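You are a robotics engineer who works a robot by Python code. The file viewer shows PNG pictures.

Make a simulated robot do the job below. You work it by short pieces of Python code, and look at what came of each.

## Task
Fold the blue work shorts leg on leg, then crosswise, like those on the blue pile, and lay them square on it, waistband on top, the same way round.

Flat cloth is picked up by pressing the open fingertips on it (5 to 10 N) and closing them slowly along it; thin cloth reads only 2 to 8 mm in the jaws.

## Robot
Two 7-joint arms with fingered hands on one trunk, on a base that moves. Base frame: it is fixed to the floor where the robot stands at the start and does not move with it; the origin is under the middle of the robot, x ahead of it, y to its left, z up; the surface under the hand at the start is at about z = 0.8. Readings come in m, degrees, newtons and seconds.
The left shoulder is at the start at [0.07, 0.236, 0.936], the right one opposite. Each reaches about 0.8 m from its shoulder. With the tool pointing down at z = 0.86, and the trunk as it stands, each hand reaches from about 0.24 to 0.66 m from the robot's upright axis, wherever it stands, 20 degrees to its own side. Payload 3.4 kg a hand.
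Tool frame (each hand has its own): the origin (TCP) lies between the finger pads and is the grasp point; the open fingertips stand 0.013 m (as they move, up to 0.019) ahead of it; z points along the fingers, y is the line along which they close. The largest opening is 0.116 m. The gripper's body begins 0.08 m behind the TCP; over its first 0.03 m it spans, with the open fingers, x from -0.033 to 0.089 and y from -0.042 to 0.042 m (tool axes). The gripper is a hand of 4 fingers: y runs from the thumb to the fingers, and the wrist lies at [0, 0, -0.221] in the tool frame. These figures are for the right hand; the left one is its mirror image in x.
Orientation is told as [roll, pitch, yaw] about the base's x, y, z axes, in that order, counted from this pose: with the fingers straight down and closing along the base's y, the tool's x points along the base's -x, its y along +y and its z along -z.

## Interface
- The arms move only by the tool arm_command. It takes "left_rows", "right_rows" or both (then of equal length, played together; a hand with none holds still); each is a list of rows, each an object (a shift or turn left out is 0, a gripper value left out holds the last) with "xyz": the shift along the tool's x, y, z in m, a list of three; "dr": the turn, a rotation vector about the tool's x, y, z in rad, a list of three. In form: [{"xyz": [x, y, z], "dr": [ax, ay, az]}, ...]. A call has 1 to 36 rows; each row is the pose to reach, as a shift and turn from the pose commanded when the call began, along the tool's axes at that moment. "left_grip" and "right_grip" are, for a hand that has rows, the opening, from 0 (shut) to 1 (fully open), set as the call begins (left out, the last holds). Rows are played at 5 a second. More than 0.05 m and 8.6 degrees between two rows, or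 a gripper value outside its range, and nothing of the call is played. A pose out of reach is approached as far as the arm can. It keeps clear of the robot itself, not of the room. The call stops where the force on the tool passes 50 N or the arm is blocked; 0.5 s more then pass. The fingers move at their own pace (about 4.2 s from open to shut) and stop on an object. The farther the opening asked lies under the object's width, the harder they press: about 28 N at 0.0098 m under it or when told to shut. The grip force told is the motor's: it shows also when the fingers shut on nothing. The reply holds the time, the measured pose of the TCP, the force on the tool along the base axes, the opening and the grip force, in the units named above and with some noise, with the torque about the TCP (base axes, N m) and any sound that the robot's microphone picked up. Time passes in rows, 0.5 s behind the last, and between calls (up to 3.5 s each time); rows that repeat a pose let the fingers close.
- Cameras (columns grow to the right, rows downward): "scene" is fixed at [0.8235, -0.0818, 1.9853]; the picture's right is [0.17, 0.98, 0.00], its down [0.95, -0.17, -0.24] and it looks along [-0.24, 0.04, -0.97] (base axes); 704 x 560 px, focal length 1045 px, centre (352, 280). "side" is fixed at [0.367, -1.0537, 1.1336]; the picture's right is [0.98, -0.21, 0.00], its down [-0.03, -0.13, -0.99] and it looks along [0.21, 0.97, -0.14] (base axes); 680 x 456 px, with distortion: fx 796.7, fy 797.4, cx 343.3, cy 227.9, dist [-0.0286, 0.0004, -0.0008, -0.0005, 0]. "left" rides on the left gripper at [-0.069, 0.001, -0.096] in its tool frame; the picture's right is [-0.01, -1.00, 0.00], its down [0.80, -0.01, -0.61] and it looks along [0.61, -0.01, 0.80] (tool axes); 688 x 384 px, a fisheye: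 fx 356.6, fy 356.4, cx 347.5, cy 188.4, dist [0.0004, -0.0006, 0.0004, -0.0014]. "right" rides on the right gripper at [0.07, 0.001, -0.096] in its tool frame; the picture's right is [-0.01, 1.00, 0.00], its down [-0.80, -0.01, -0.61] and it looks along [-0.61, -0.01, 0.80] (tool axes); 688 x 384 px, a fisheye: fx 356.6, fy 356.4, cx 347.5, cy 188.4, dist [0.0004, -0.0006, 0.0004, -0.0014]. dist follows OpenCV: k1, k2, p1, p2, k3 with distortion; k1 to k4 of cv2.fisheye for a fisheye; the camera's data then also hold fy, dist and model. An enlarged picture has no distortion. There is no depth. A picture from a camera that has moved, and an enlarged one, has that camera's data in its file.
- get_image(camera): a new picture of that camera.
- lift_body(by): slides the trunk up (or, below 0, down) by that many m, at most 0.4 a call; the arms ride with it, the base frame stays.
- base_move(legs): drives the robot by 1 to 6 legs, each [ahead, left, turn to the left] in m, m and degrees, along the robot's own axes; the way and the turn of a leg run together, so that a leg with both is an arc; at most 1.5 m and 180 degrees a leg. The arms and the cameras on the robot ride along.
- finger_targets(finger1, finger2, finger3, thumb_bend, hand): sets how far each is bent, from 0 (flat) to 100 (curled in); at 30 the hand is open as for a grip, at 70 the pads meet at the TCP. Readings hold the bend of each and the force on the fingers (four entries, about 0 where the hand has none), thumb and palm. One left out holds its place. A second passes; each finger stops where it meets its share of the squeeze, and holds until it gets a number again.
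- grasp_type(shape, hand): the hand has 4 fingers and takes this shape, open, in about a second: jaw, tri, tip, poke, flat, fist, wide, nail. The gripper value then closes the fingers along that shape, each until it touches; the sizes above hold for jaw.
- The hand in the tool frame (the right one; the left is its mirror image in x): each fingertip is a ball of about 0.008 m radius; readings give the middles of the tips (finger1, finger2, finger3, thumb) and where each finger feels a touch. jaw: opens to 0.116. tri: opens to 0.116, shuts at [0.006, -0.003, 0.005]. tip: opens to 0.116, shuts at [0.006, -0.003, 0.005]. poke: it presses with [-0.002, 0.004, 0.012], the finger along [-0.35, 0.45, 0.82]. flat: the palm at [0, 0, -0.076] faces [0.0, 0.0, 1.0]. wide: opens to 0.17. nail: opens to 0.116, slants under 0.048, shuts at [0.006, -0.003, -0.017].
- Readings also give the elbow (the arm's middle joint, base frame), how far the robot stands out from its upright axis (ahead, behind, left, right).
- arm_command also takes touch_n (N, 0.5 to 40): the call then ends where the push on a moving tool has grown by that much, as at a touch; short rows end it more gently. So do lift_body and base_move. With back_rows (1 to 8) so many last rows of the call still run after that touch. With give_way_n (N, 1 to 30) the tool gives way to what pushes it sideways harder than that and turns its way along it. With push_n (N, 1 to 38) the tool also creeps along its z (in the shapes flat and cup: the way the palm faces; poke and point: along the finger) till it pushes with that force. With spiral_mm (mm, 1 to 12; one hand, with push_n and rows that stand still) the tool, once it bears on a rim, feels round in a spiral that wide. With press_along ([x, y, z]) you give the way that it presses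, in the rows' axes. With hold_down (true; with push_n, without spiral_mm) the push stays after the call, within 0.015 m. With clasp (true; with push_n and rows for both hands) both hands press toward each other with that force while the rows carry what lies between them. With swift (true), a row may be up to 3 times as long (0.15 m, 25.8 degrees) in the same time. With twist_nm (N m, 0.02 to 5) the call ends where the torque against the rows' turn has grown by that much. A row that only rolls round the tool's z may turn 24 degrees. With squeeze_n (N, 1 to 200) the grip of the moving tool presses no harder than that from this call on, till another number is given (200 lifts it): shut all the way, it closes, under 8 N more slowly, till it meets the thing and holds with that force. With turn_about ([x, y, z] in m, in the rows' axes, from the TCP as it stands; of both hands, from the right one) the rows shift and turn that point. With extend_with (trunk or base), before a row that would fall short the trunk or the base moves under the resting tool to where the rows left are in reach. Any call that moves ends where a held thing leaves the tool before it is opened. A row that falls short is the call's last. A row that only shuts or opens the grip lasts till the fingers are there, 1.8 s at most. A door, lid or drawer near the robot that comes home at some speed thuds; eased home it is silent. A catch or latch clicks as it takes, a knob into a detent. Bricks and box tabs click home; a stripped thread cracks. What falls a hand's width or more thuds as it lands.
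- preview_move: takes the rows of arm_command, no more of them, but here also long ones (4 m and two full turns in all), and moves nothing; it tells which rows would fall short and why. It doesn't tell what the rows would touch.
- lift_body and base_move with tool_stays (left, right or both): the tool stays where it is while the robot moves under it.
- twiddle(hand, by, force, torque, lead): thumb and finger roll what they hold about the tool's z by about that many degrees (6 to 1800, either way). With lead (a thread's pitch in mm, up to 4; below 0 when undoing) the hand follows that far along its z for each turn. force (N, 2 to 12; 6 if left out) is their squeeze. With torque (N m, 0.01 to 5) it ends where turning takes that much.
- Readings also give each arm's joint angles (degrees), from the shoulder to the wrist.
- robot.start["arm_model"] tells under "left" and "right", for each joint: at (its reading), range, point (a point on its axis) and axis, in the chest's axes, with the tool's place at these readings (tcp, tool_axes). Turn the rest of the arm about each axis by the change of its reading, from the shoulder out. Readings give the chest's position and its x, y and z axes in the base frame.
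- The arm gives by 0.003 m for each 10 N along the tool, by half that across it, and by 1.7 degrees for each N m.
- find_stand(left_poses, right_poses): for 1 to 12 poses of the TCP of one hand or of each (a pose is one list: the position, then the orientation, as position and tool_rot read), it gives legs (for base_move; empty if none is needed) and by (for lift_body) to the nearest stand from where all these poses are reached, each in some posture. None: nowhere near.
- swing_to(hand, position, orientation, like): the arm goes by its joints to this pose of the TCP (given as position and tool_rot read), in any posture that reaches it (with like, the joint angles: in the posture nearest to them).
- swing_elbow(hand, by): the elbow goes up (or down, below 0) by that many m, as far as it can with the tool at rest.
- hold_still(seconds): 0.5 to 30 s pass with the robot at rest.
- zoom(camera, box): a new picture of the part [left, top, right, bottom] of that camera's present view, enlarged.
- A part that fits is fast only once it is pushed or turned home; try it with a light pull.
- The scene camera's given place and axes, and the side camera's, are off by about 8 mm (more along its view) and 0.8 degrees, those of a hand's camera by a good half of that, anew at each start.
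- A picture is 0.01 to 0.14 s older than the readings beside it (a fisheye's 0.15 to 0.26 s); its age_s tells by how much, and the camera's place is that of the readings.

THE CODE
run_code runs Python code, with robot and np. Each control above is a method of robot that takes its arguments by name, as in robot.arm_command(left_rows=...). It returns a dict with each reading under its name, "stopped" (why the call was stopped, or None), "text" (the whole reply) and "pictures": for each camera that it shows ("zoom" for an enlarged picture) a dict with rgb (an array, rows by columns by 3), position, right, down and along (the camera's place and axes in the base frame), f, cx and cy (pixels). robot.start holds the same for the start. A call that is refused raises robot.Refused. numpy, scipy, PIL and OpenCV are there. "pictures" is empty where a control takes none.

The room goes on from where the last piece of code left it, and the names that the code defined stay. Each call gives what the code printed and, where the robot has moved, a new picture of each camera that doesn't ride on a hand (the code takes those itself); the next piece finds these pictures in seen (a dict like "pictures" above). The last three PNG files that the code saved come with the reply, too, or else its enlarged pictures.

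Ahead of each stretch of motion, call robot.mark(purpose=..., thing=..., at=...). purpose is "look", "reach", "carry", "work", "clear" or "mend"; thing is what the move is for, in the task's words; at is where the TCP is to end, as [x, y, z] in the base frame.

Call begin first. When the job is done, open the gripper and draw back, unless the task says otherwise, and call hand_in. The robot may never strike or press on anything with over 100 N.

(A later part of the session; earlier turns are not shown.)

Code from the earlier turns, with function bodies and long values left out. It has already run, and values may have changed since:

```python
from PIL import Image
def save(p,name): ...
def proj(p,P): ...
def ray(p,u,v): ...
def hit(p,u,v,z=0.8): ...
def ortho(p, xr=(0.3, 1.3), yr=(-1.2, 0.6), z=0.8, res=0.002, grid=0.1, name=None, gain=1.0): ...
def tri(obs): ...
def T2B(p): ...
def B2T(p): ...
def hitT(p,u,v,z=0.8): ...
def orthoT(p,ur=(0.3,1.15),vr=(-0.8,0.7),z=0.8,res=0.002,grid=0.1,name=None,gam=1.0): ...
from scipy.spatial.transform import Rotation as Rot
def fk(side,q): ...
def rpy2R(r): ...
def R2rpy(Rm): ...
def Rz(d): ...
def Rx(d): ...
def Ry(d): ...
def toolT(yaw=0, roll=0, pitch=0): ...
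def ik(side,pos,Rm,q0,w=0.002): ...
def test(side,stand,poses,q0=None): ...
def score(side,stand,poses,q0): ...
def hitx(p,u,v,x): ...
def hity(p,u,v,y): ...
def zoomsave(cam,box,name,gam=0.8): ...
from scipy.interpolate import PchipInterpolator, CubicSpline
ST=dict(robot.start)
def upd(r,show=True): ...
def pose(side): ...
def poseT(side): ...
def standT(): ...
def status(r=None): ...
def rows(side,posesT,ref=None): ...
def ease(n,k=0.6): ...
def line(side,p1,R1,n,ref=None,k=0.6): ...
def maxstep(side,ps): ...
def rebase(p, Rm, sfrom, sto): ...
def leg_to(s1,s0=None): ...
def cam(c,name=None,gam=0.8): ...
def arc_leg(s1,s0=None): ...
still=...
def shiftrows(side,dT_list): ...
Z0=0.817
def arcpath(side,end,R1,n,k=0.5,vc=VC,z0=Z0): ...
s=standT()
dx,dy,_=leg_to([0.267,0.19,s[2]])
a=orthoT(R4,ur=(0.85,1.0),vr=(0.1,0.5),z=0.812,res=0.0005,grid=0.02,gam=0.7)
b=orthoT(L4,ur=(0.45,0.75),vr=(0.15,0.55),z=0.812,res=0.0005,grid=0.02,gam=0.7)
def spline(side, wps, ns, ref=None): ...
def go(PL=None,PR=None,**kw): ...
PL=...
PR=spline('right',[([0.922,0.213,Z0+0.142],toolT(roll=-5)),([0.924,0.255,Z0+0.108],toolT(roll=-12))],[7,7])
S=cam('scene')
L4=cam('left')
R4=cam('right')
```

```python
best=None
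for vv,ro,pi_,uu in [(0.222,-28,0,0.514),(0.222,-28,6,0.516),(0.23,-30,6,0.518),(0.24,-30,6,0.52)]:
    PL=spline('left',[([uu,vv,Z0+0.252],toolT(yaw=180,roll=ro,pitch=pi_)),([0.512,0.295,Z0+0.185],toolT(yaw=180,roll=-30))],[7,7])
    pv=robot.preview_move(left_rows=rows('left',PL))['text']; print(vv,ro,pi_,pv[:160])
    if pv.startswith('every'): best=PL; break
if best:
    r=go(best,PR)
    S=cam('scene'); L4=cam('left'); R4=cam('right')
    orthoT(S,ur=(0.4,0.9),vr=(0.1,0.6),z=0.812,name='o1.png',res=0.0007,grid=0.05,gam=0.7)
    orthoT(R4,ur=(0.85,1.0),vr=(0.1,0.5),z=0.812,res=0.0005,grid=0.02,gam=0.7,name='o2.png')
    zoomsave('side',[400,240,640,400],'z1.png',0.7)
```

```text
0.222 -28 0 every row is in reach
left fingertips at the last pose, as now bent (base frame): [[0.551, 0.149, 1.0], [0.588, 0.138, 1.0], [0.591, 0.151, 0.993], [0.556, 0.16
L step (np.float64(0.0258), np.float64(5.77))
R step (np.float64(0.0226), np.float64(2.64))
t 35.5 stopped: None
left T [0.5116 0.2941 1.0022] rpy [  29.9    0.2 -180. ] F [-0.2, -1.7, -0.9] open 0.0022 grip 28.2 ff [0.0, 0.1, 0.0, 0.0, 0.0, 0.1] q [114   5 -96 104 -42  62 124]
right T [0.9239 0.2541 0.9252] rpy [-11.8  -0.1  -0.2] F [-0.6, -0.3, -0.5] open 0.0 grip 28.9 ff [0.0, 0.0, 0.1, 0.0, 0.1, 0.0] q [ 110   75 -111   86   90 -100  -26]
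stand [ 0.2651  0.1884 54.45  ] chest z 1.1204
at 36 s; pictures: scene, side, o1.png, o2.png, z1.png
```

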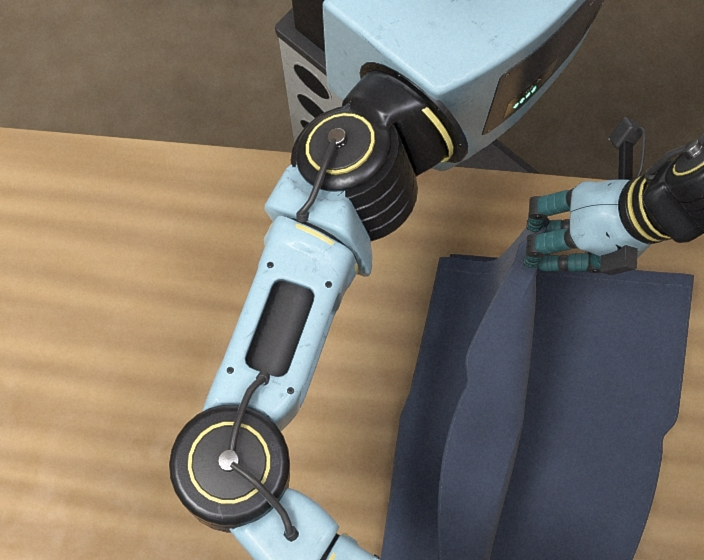

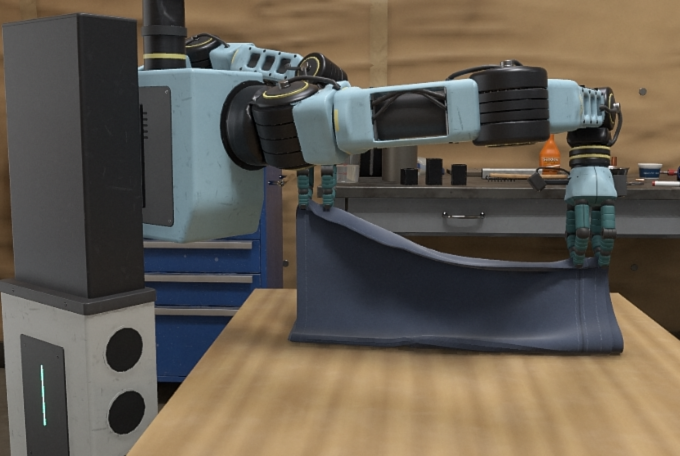

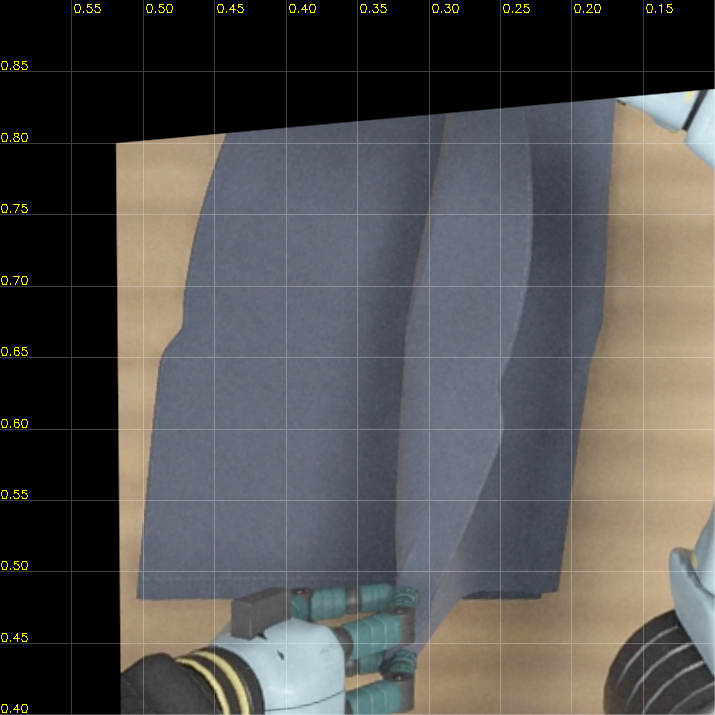

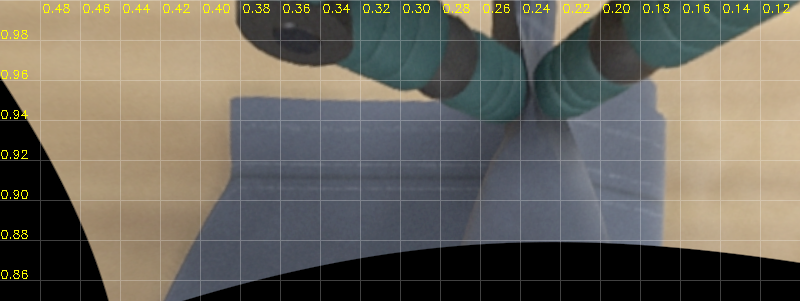

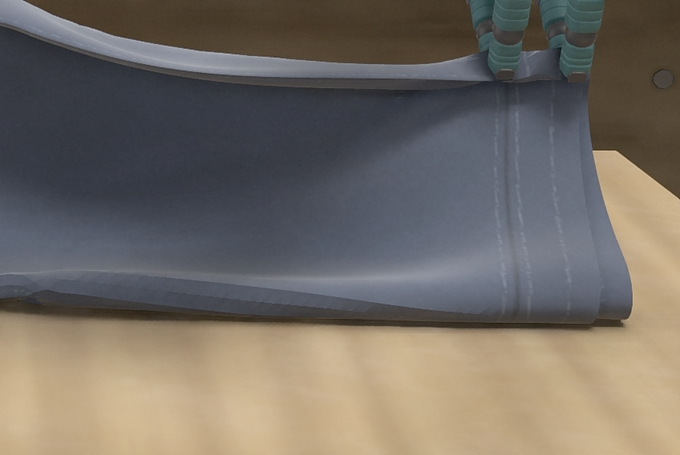

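```python
PL=line('left',[0.507,0.464,0.837],toolT(yaw=180,roll=-38),14,k=0.5)
PR=line('right',[0.923,0.350,0.843],toolT(roll=-35,pitch=-3),14,k=0.5)
r=go(PL,PR)
if r:
    S=cam('scene'); L4=cam('left','l.png'); R4=cam('right','r.png')
    orthoT(S,ur=(0.4,0.9),vr=(0.1,0.6),z=0.812,name='o1.png',res=0.0007,grid=0.05,gam=0.7)
```

```text
L step (np.float64(0.0211), np.float64(0.72))
R step (np.float64(0.0112), np.float64(2.08))
t 39.2 stopped: None
left T [0.507  0.4646 0.8369] rpy [ 37.9   0.  180. ] F [0.1, -3.5, -0.1] open 0.0022 grip 27.7 ff [0.0, 0.0, 0.0, 0.1, 0.1, 0.1] q [  90   19 -109   88  -49   67   89]
right T [0.9221 0.351  0.8425] rpy [-34.9  -3.1   0.4] F [-0.5, 0.3, -2.2] open 0.0 grip 27.9 ff [0.1, 0.0, 0.0, 0.0, 0.0, 0.1] q [  91   34 -118   44   92 -101  -27]
stand [ 0.2651  0.1884 54.45  ] chest z 1.1202
at 40 s; pictures: scene, side, l.png, r.png, o1.png
```

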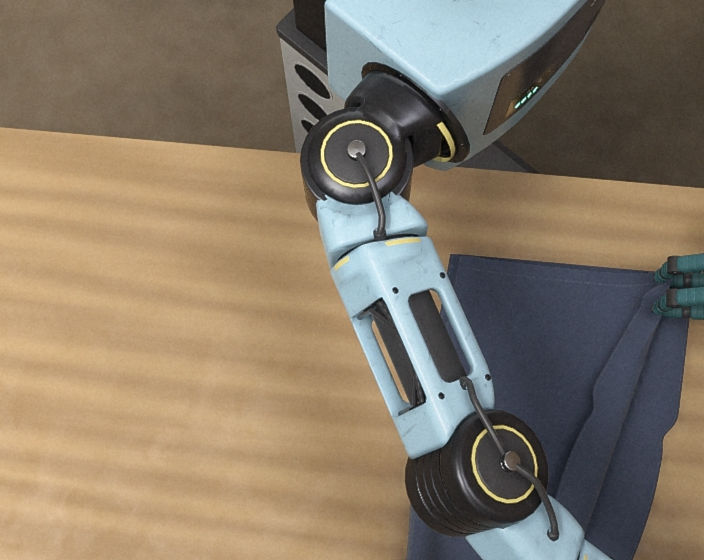

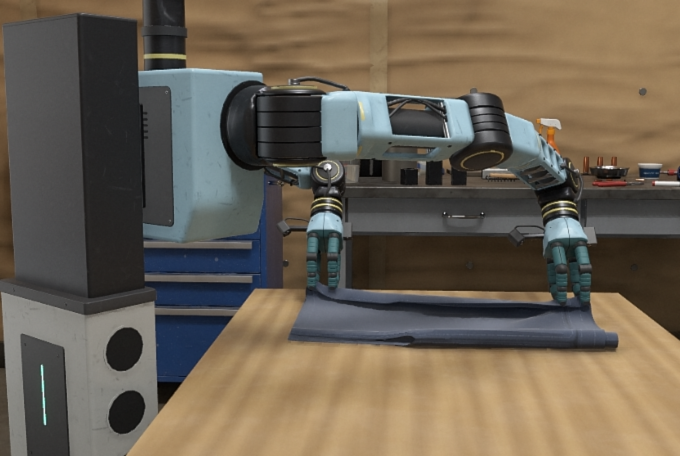

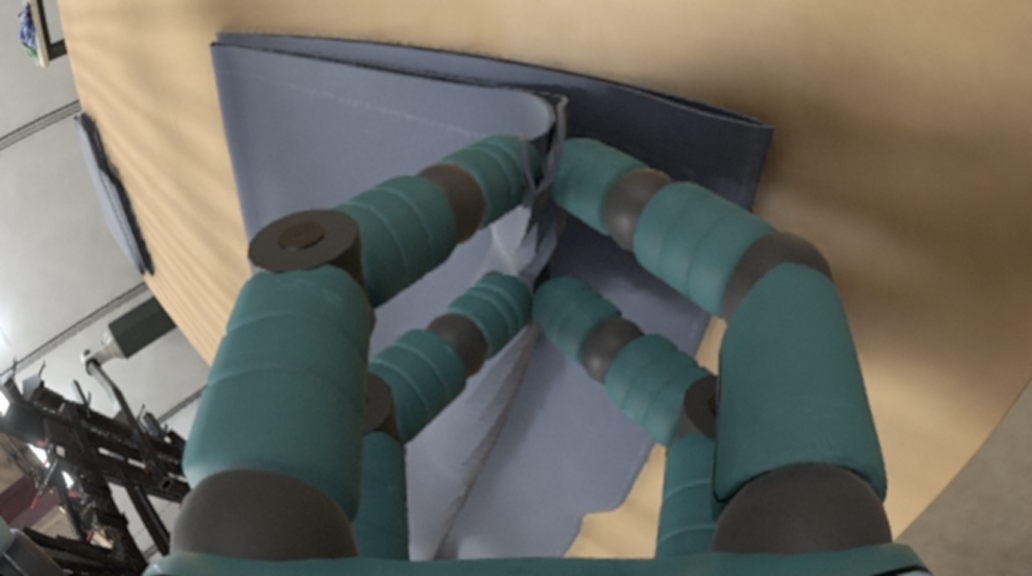

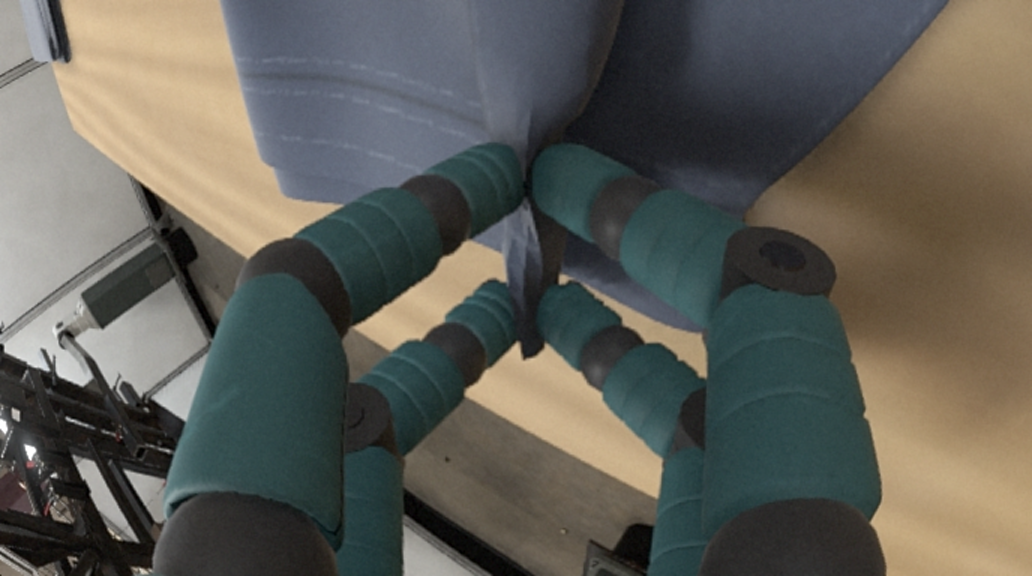

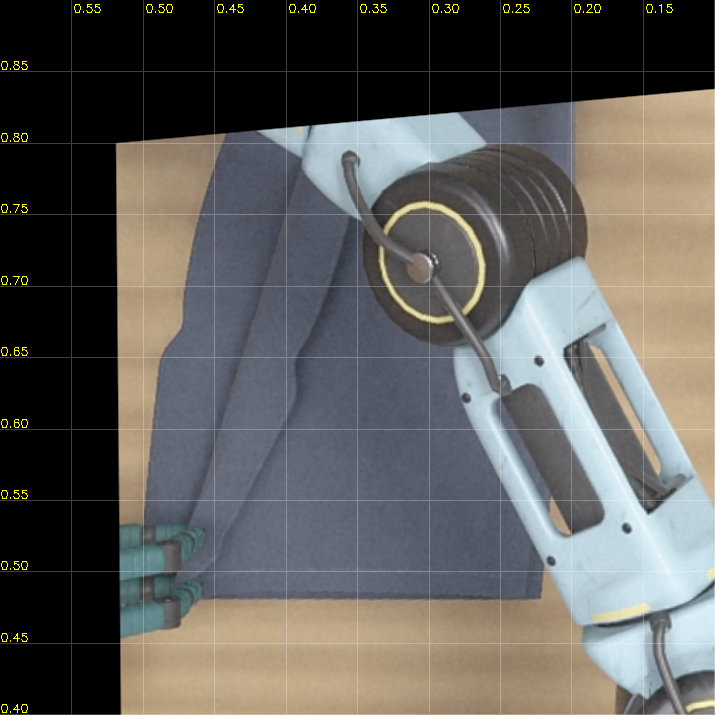

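```python
robot.mark(purpose='clear',thing='blue work shorts: let go of the side seam',at=[float(a) for a in T2B([0.507,0.53,0.88])])
pl,Rl=poseT('left'); pr,Rr=poseT('right')
PL=line('left',pl+[0,0.0,0.003],Rl,6); PR=line('right',pr+[0,0.0,0.003],Rr,6)
r=go(PL,PR,left_grip=0.26,right_grip=0.26)
S=cam('scene'); L4=cam('left','l.png'); R4=cam('right','r.png')
zoomsave('side',[280,250,640,380],'z1.png',0.7)
```

```text
L step (np.float64(0.0006), np.float64(0.0))
R step (np.float64(0.0006), np.float64(0.0))
t 41.7 stopped: None
left T [0.5068 0.4644 0.8389] rpy [ 3.78e+01 -1.00e-01  1.80e+02] F [-0.8, -1.1, -0.2] open 0.0316 grip 0.0 ff [0.1, 0.1, 0.0, 0.0, 0.0, 0.0] q [  90   19 -109   88  -49   67   89]
right T [0.9226 0.3509 0.8451] rpy [-35.2  -2.9   0. ] F [1.2, -0.4, -2.1] open 0.0325 grip 0.1 ff [0.1, 0.1, 0.1, 0.1, 0.0, 0.0] q [  91   33 -118   43   92 -102  -27]
stand [ 0.2651  0.1884 54.45  ] chest z 1.1202
at 42 s; pictures: scene, side, l.png, r.png, z1.png
```

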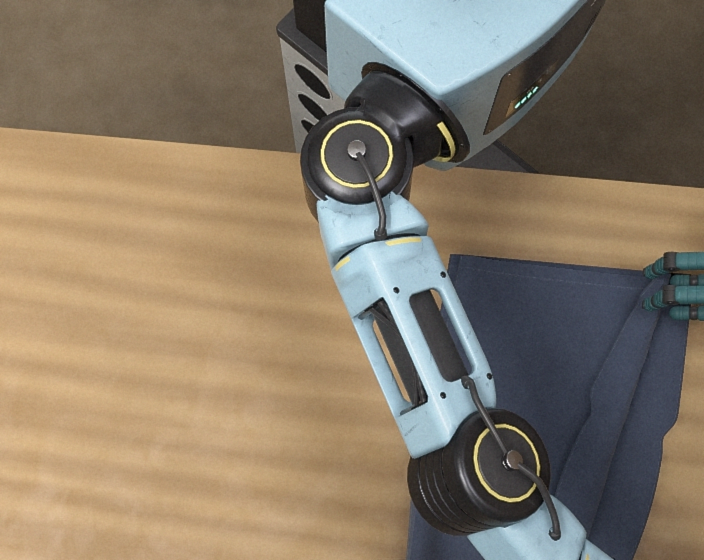

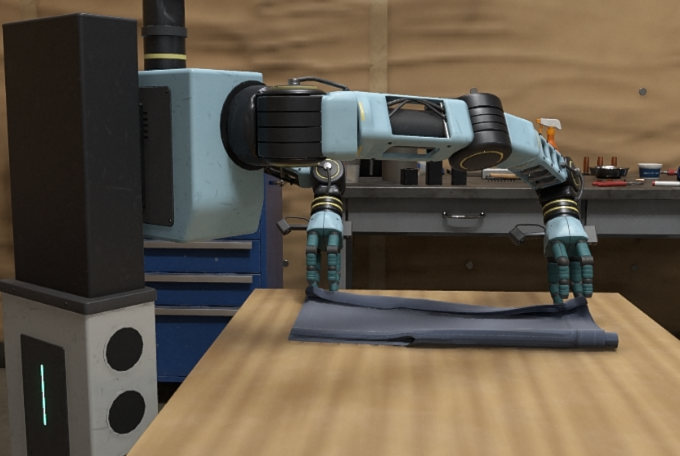

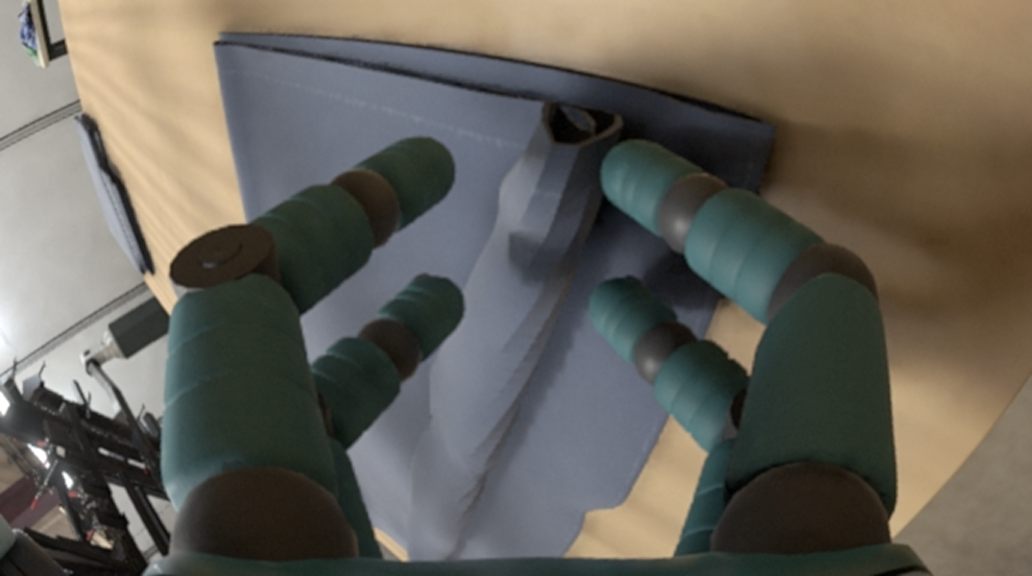

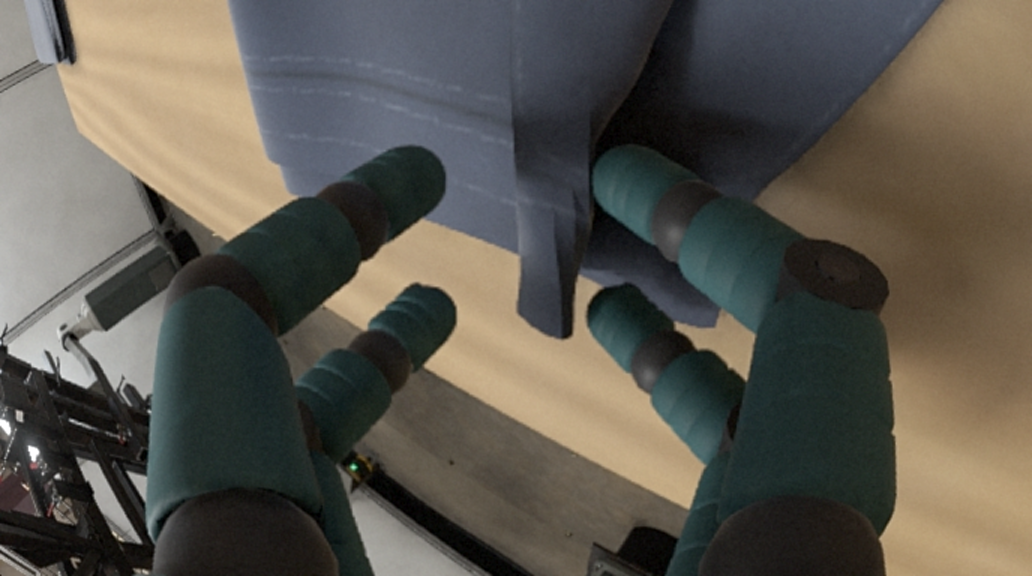

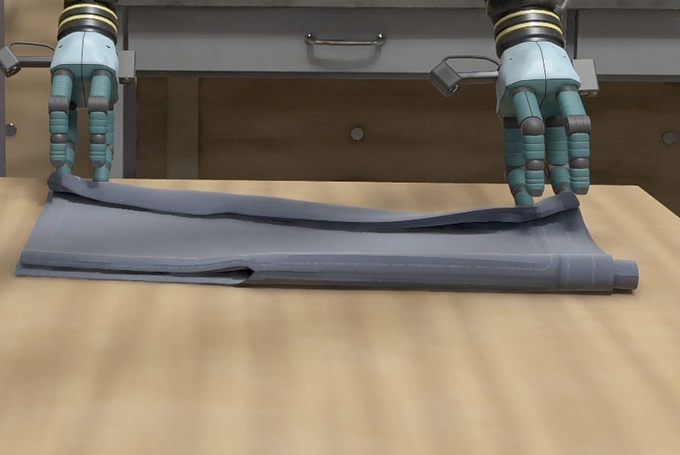

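```python
TL=lambda ro: toolT(yaw=180,roll=ro)
PL=spline('left',[([0.510,0.460,0.831],TL(-5)),([0.510,0.489,0.833],TL(0)),([0.510,0.524,0.855],TL(0)),([0.510,0.545,0.90],TL(0))],[7,5,4,3])
PR=spline('right',[([0.920,0.346,0.838],toolT(roll=-5)),([0.920,0.369,0.841],toolT()),([0.920,0.399,0.870],toolT()),([0.920,0.415,0.915],toolT())],[7,5,4,3])
r=go(PL,PR)
S=cam('scene'); L4=cam('left','l.png'); R4=cam('right','r.png')
zoomsave('side',[280,250,640,380],'z1.png',0.7)
```

```text
L step (np.float64(0.0194), np.float64(6.64))
R step (np.float64(0.0182), np.float64(6.1))
t 46.1 stopped: None
left T [0.5108 0.5454 0.9006] rpy [ 4.0e-01 -1.0e-01 -1.8e+02] F [-1.1, 0.1, 0.0] open 0.0316 grip 0.1 ff [0.0, 0.0, 0.0, 0.1, 0.1, 0.0] q [ 116   14 -117   97  -66   68  109]
right T [0.9203 0.4146 0.9155] rpy [ 0.   0.  -0.1] F [0.0, -0.4, -0.9] open 0.0325 grip 0.1 ff [0.0, 0.1, 0.0, 0.0, 0.0, 0.1] q [ 103   52 -108   66  100  -86  -24]
stand [ 0.2651  0.1884 54.45  ] chest z 1.1206
at 46 s; pictures: scene, side, l.png, r.png, z1.png
```

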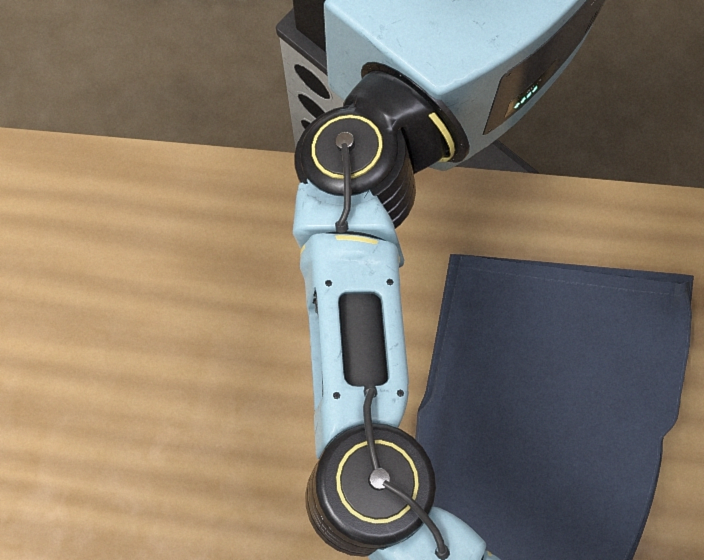

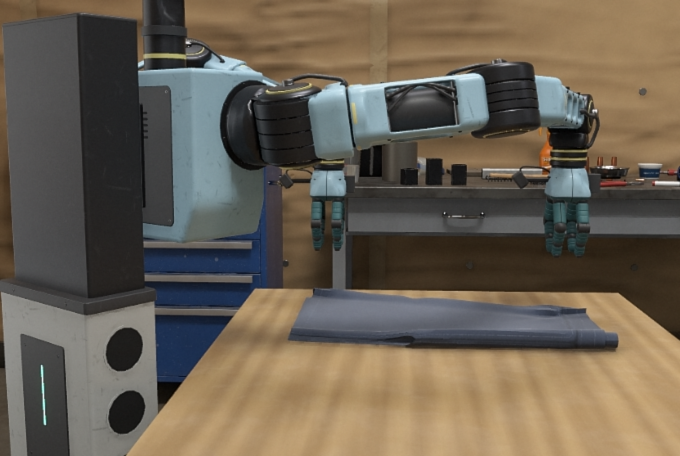

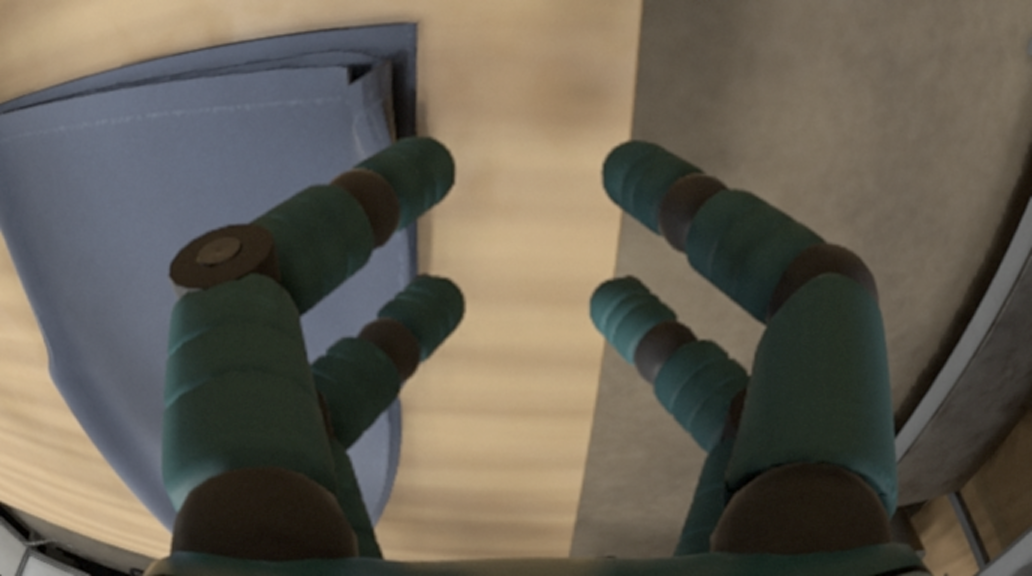

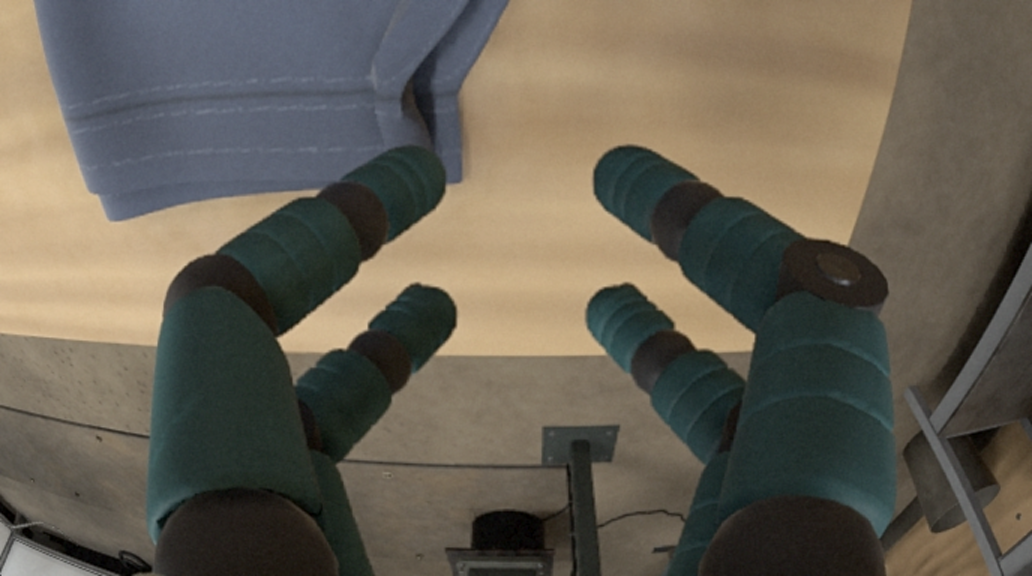

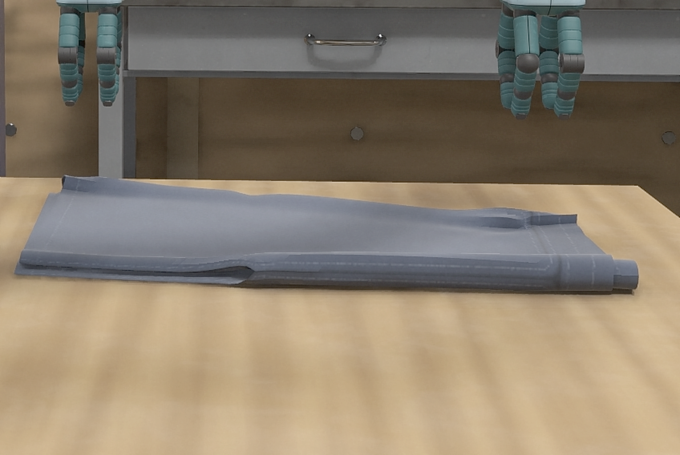

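```python
A=zoomsave('right',[200,0,360,150],'z1.png',0.7)
B=zoomsave('side',[510,285,610,345],'z2.png',0.7)
C=zoomsave('left',[180,0,310,120],'z3.png',0.7)
for uv in [(462,183),(460,92),(88,190),(110,220),(376,70),(380,140),(432,140)]:
    print(uv,hitT(R4,uv[0]/1.5,uv[1]/1.5,0.812),hitT(R4,uv[0]/1.5,uv[1]/1.5,0.825))
```

```text
(462, 183) [0.9495 0.3894 0.812 ] [0.943  0.3911 0.825 ]
(460, 92) [0.91   0.3911 0.812 ] [0.9061 0.3926 0.825 ]
(88, 190) [0.9383 0.1873 0.812 ] [0.9325 0.2022 0.825 ]
(110, 220) [0.9575 0.1954 0.812 ] [0.9505 0.2098 0.825 ]
(376, 70) [0.8991 0.3592 0.812 ] [0.8959 0.3628 0.825 ]
(380, 140) [0.9286 0.3571 0.812 ] [0.9235 0.3609 0.825 ]
(432, 140) [0.9297 0.3786 0.812 ] [0.9245 0.381  0.825 ]
at 46 s; pictures: z1.png, z2.png, z3.png
```

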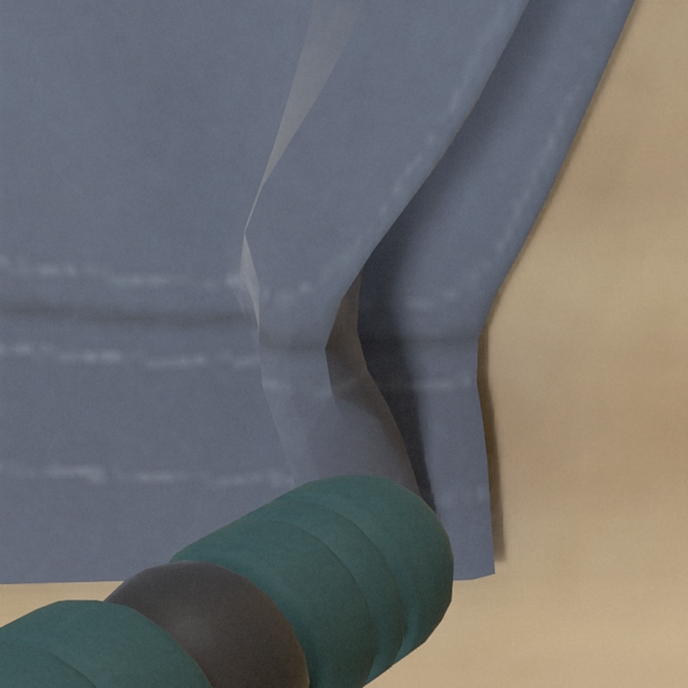

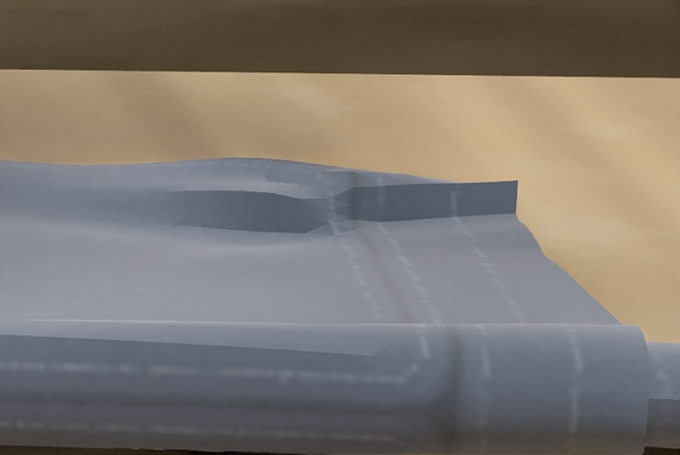

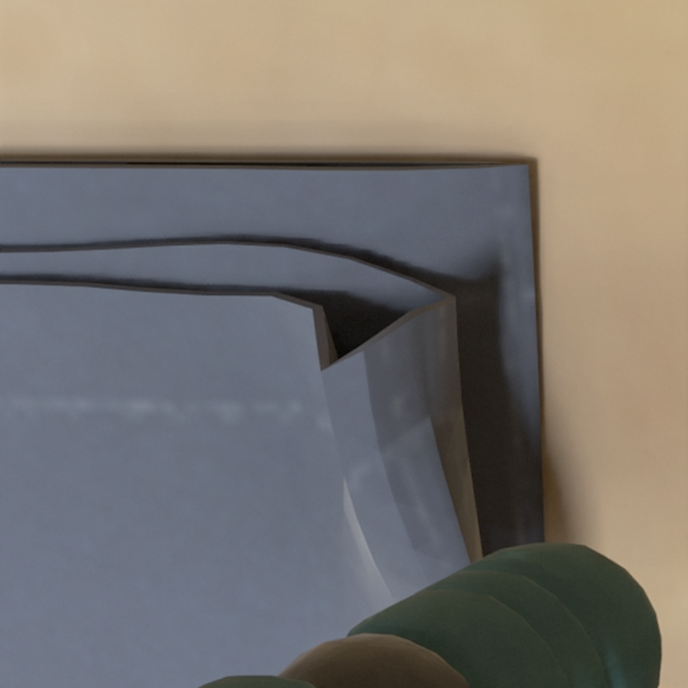

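```python
def bodypose(x,y,z,Rb,s=None):
    s=standT() if s is None else s
    return Rz(s[2])@np.array([x,y,0])+[s[0],s[1],z], Rz(s[2])@Rb
robot.mark(purpose='reach',thing='waistband of the blue work shorts',at=[float(a) for a in T2B([0.935,0.295,0.817])])
pl,Rl=bodypose(0.42,0.27,0.96,toolT(yaw=90))
PL=line('left',pl,Rl,14,k=0.5)
PR=spline('right',[([0.930,0.33,0.91],toolT(yaw=-55,pitch=2)),([0.935,0.295,0.875],toolT(yaw=-90,pitch=3))],[8,6])
r=go(PL,PR,right_grip=0.35)
R5=cam('right','r.png')
orthoT(R5,ur=(0.8,1.0),vr=(0.12,0.42),z=0.806,res=0.0004,grid=0.02,gam=0.7,name='o2.png')
```

```text
L step (np.float64(0.024), np.float64(3.17))
R step (np.float64(0.0131), np.float64(7.39))
t 49.5 stopped: None
left T [0.2889 0.6871 0.9596] rpy [  0.    0.2 144.6] F [0.8, 0.4, 0.5] open 0.0316 grip 0.0 ff [0.1, 0.1, 0.1, 0.0, 0.1, 0.0] q [ 131   64 -125  117  -74   85   46]
right T [0.9343 0.2955 0.8751] rpy [ -2.9   0.1 -90. ] F [0.2, -0.7, 0.0] open 0.0418 grip 0.1 ff [0.0, 0.0, 0.0, 0.0, 0.0, 0.0] q [ 103   73 -111   79   98  -84   59]
stand [ 0.2651  0.1884 54.45  ] chest z 1.1201
at 49 s; pictures: scene, side, r.png, o2.png
```

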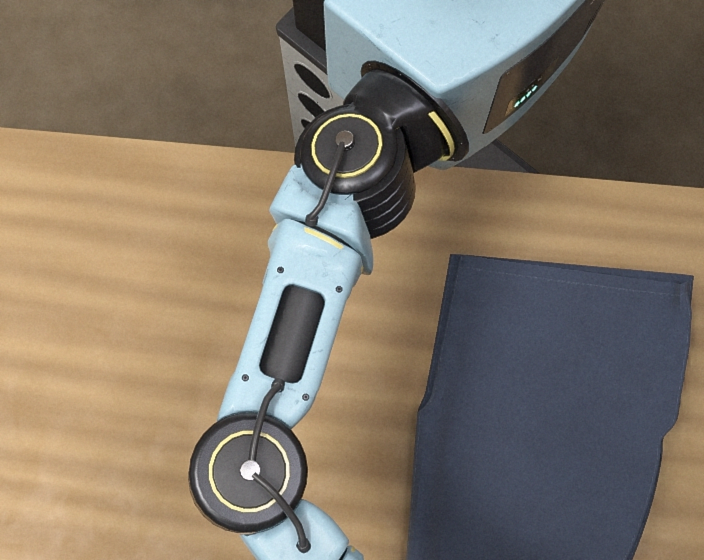

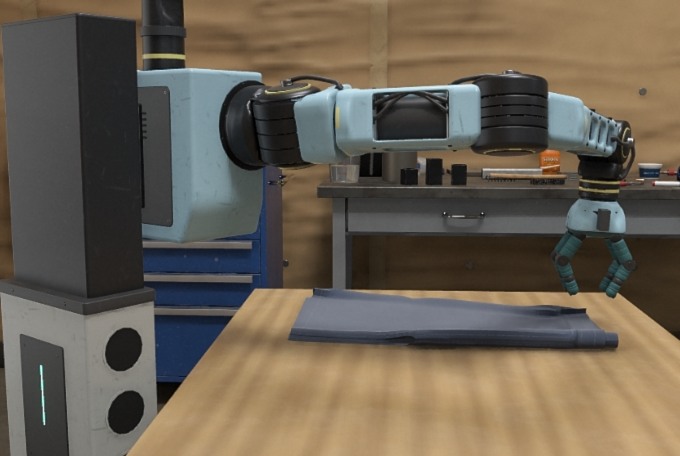

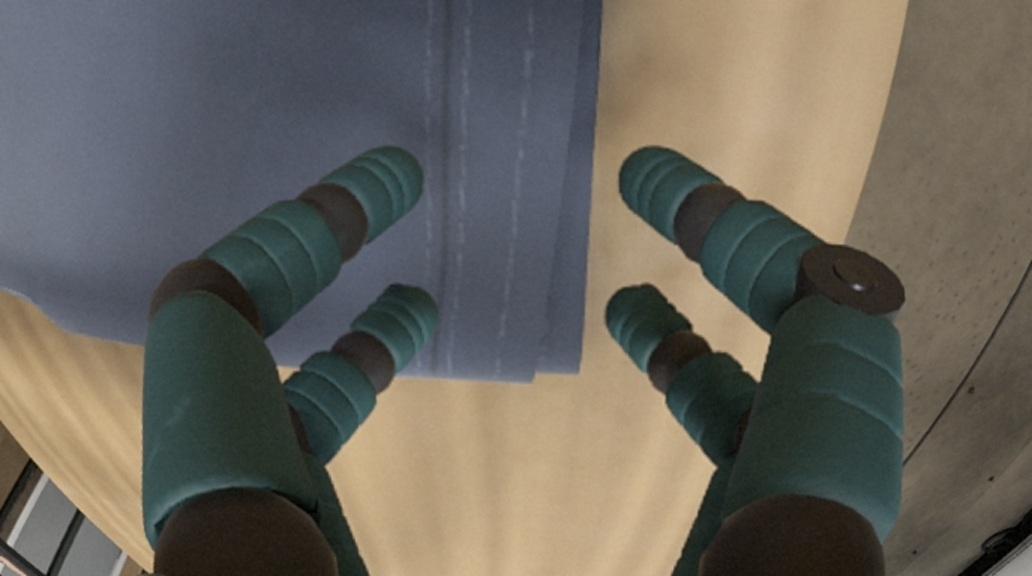

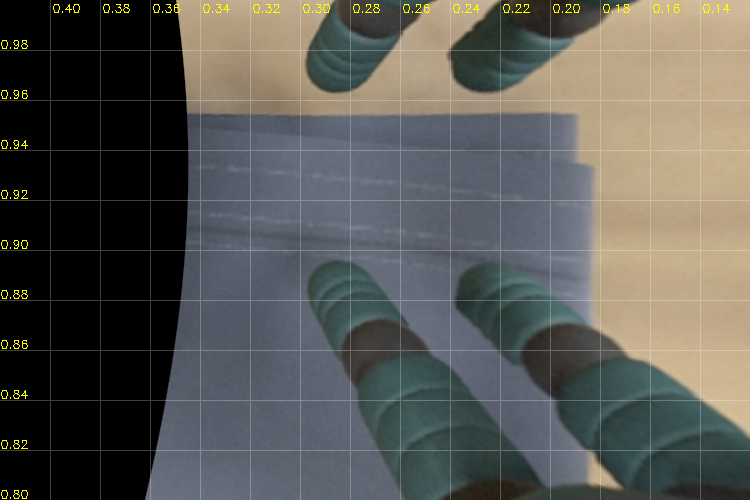

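```python
PR=line('right',[0.932,0.295,0.826],toolT(yaw=-90,pitch=3),4)
r=go(None,PR)
r=upd(robot.arm_command(right_rows=still*6,push_n=8))
print(ST['right_fingertips'])
Ra=cam('right','r0.png')
ds=[[-0.017*min(1,(i+1)/8),0,0] for i in range(11)]
r=upd(robot.arm_command(right_rows=shiftrows('right',ds),right_grip=0,push_n=8))
print(ST['right_fingertips'])
R5=cam('right','r.png')
zoomsave('side',[530,270,660,370],'z1.png',0.7)
```

```text
R step (np.float64(0.0151), np.float64(0.05))
t 50.8 stopped: None
left T [0.2889 0.6871 0.9596] rpy [0.000e+00 1.000e-01 1.446e+02] F [1.0, 0.4, 0.3] open 0.0316 grip 0.1 ff [0.0, 0.0, 0.0, 0.0, 0.0, 0.0] q [ 131   64 -125  117  -74   85   47]
right T [0.9324 0.2949 0.8258] rpy [ -3.1  -0.1 -89.9] F [0.0, -0.4, 0.0] open 0.0418 grip 0.1 ff [0.1, 0.1, 0.1, 0.0, 0.1, 0.1] q [  99   72 -115   78   99  -76   59]
stand [ 0.2651  0.1884 54.45  ] chest z 1.121
t 52.6 stopped: None
left T [0.2883 0.687  0.9596] rpy [  0.    0.2 144.6] F [0.9, 0.7, -0.1] open 0.0316 grip 0.0 ff [0.0, 0.1, 0.0, 0.0, 0.0, 0.0] q [ 131   64 -125  117  -74   85   47]
right T [0.931  0.2951 0.8156] rpy [ -3.4   0.1 -90. ] F [0.5, -2.3, 8.6] open 0.0403 grip 0.0 ff [0.1, 0.0, 0.0, 0.0, 0.0, 0.0] q [  97   71 -115   77  100  -74   58]
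stand [ 0.2651  0.1884 54.45  ] chest z 1.1211
[[0.0193, 0.0289, 0.0039], [-0.0188, 0.0291, 0.0037], [-0.0192, -0.0279, 0.0052], [0.0181, -0.0286, 0.0059]]
t 55.2 stopped: None
left T [0.2883 0.6872 0.9597] rpy [  0.    0.2 144.6] F [0.4, 0.8, 0.4] open 0.0316 grip 0.1 ff [0.1, 0.0, 0.1, 0.1, 0.1, 0.0] q [ 131   64 -125  117  -74   85   47]
right T [0.9137 0.2945 0.8156] rpy [ -3.2   0.  -90. ] F [-0.2, 0.0, 4.5] open 0.0167 grip 27.4 ff [0.0, 0.0, 0.0, 0.0, 0.0, 0.0] q [  98   74 -115   83   97  -74   62]
stand [ 0.265   0.1883 54.55  ] chest z 1.121
[[0.0186, 0.0044, 0.0009], [-0.019, 0.0088, 0.0008], [-0.0186, -0.0084, 0.0013], [0.0181, -0.0133, 0.0034]]
at 55 s; pictures: scene, side, r0.png, r.png, z1.png
```

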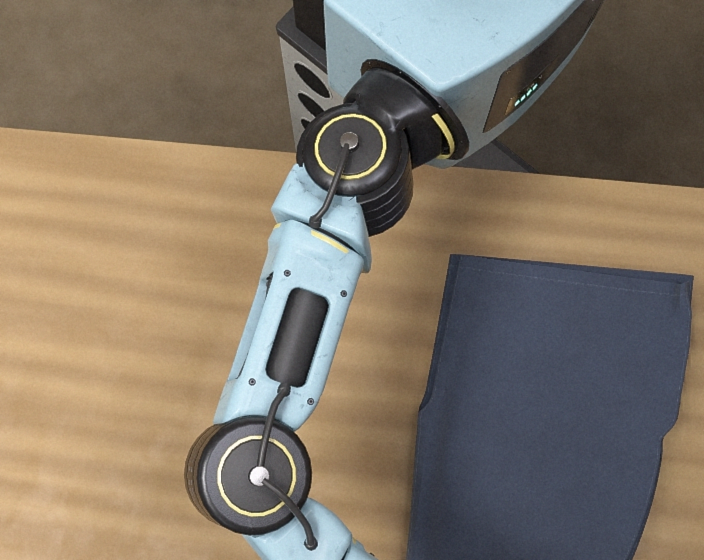

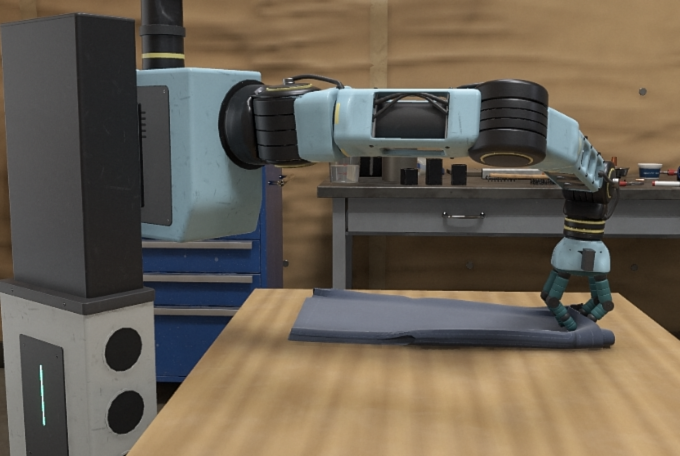

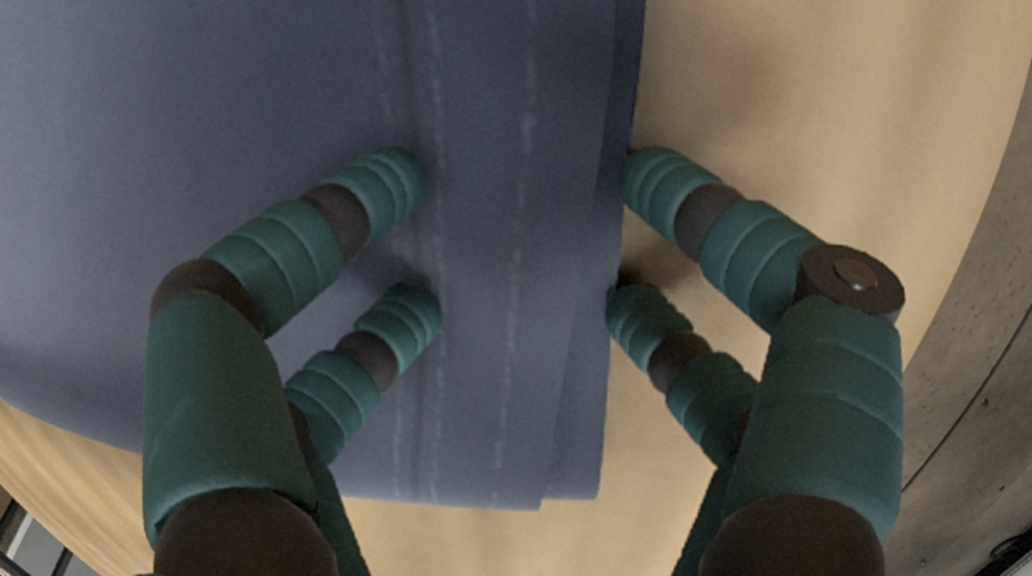

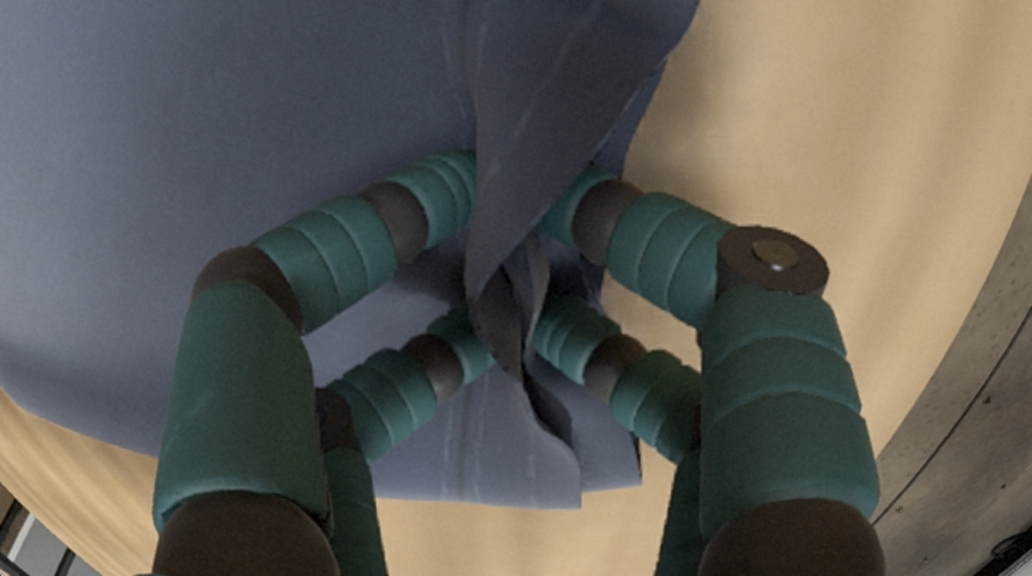

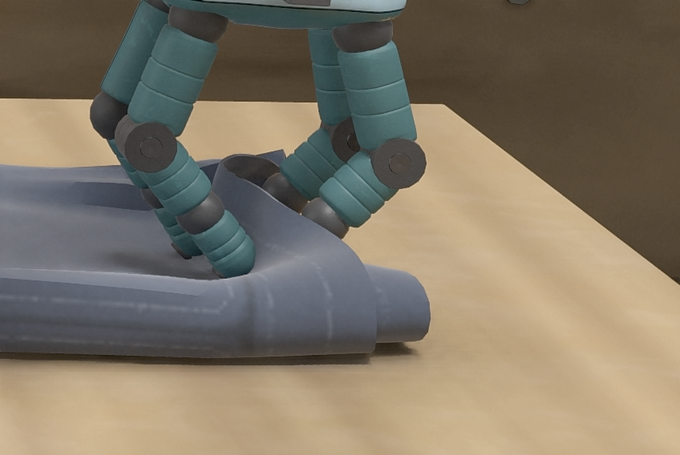

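```python
robot.mark(purpose='work',thing='blue work shorts: fold crosswise, waistband over the hems',at=[float(a) for a in T2B([0.465,0.295,0.84])])
PR=line('right',[0.897,0.295,0.872],toolT(yaw=-90,pitch=2),6)
r=go(None,PR)
R5=cam('right','r.png')
zoomsave('side',[490,250,660,370],'z1.png',0.7)
```

```text
R step (np.float64(0.0124), np.float64(0.25))
t 56.9 stopped: None
left T [0.289  0.6871 0.9597] rpy [1.000e-01 1.000e-01 1.446e+02] F [0.0, 0.4, 0.2] open 0.0316 grip 0.0 ff [0.0, 0.1, 0.0, 0.0, 0.0, 0.1] q [ 131   64 -125  117  -74   85   47]
right T [0.8974 0.2947 0.869 ] rpy [ -1.7  -0.4 -90. ] F [0.0, -0.4, -0.9] open 0.0167 grip 27.8 ff [0.0, 0.1, 0.0, 0.0, 0.1, 0.0] q [ 104   78 -111   92   94  -83   68]
stand [ 0.2651  0.1884 54.45  ] chest z 1.121
at 57 s; pictures: scene, side, r.png, z1.png
```

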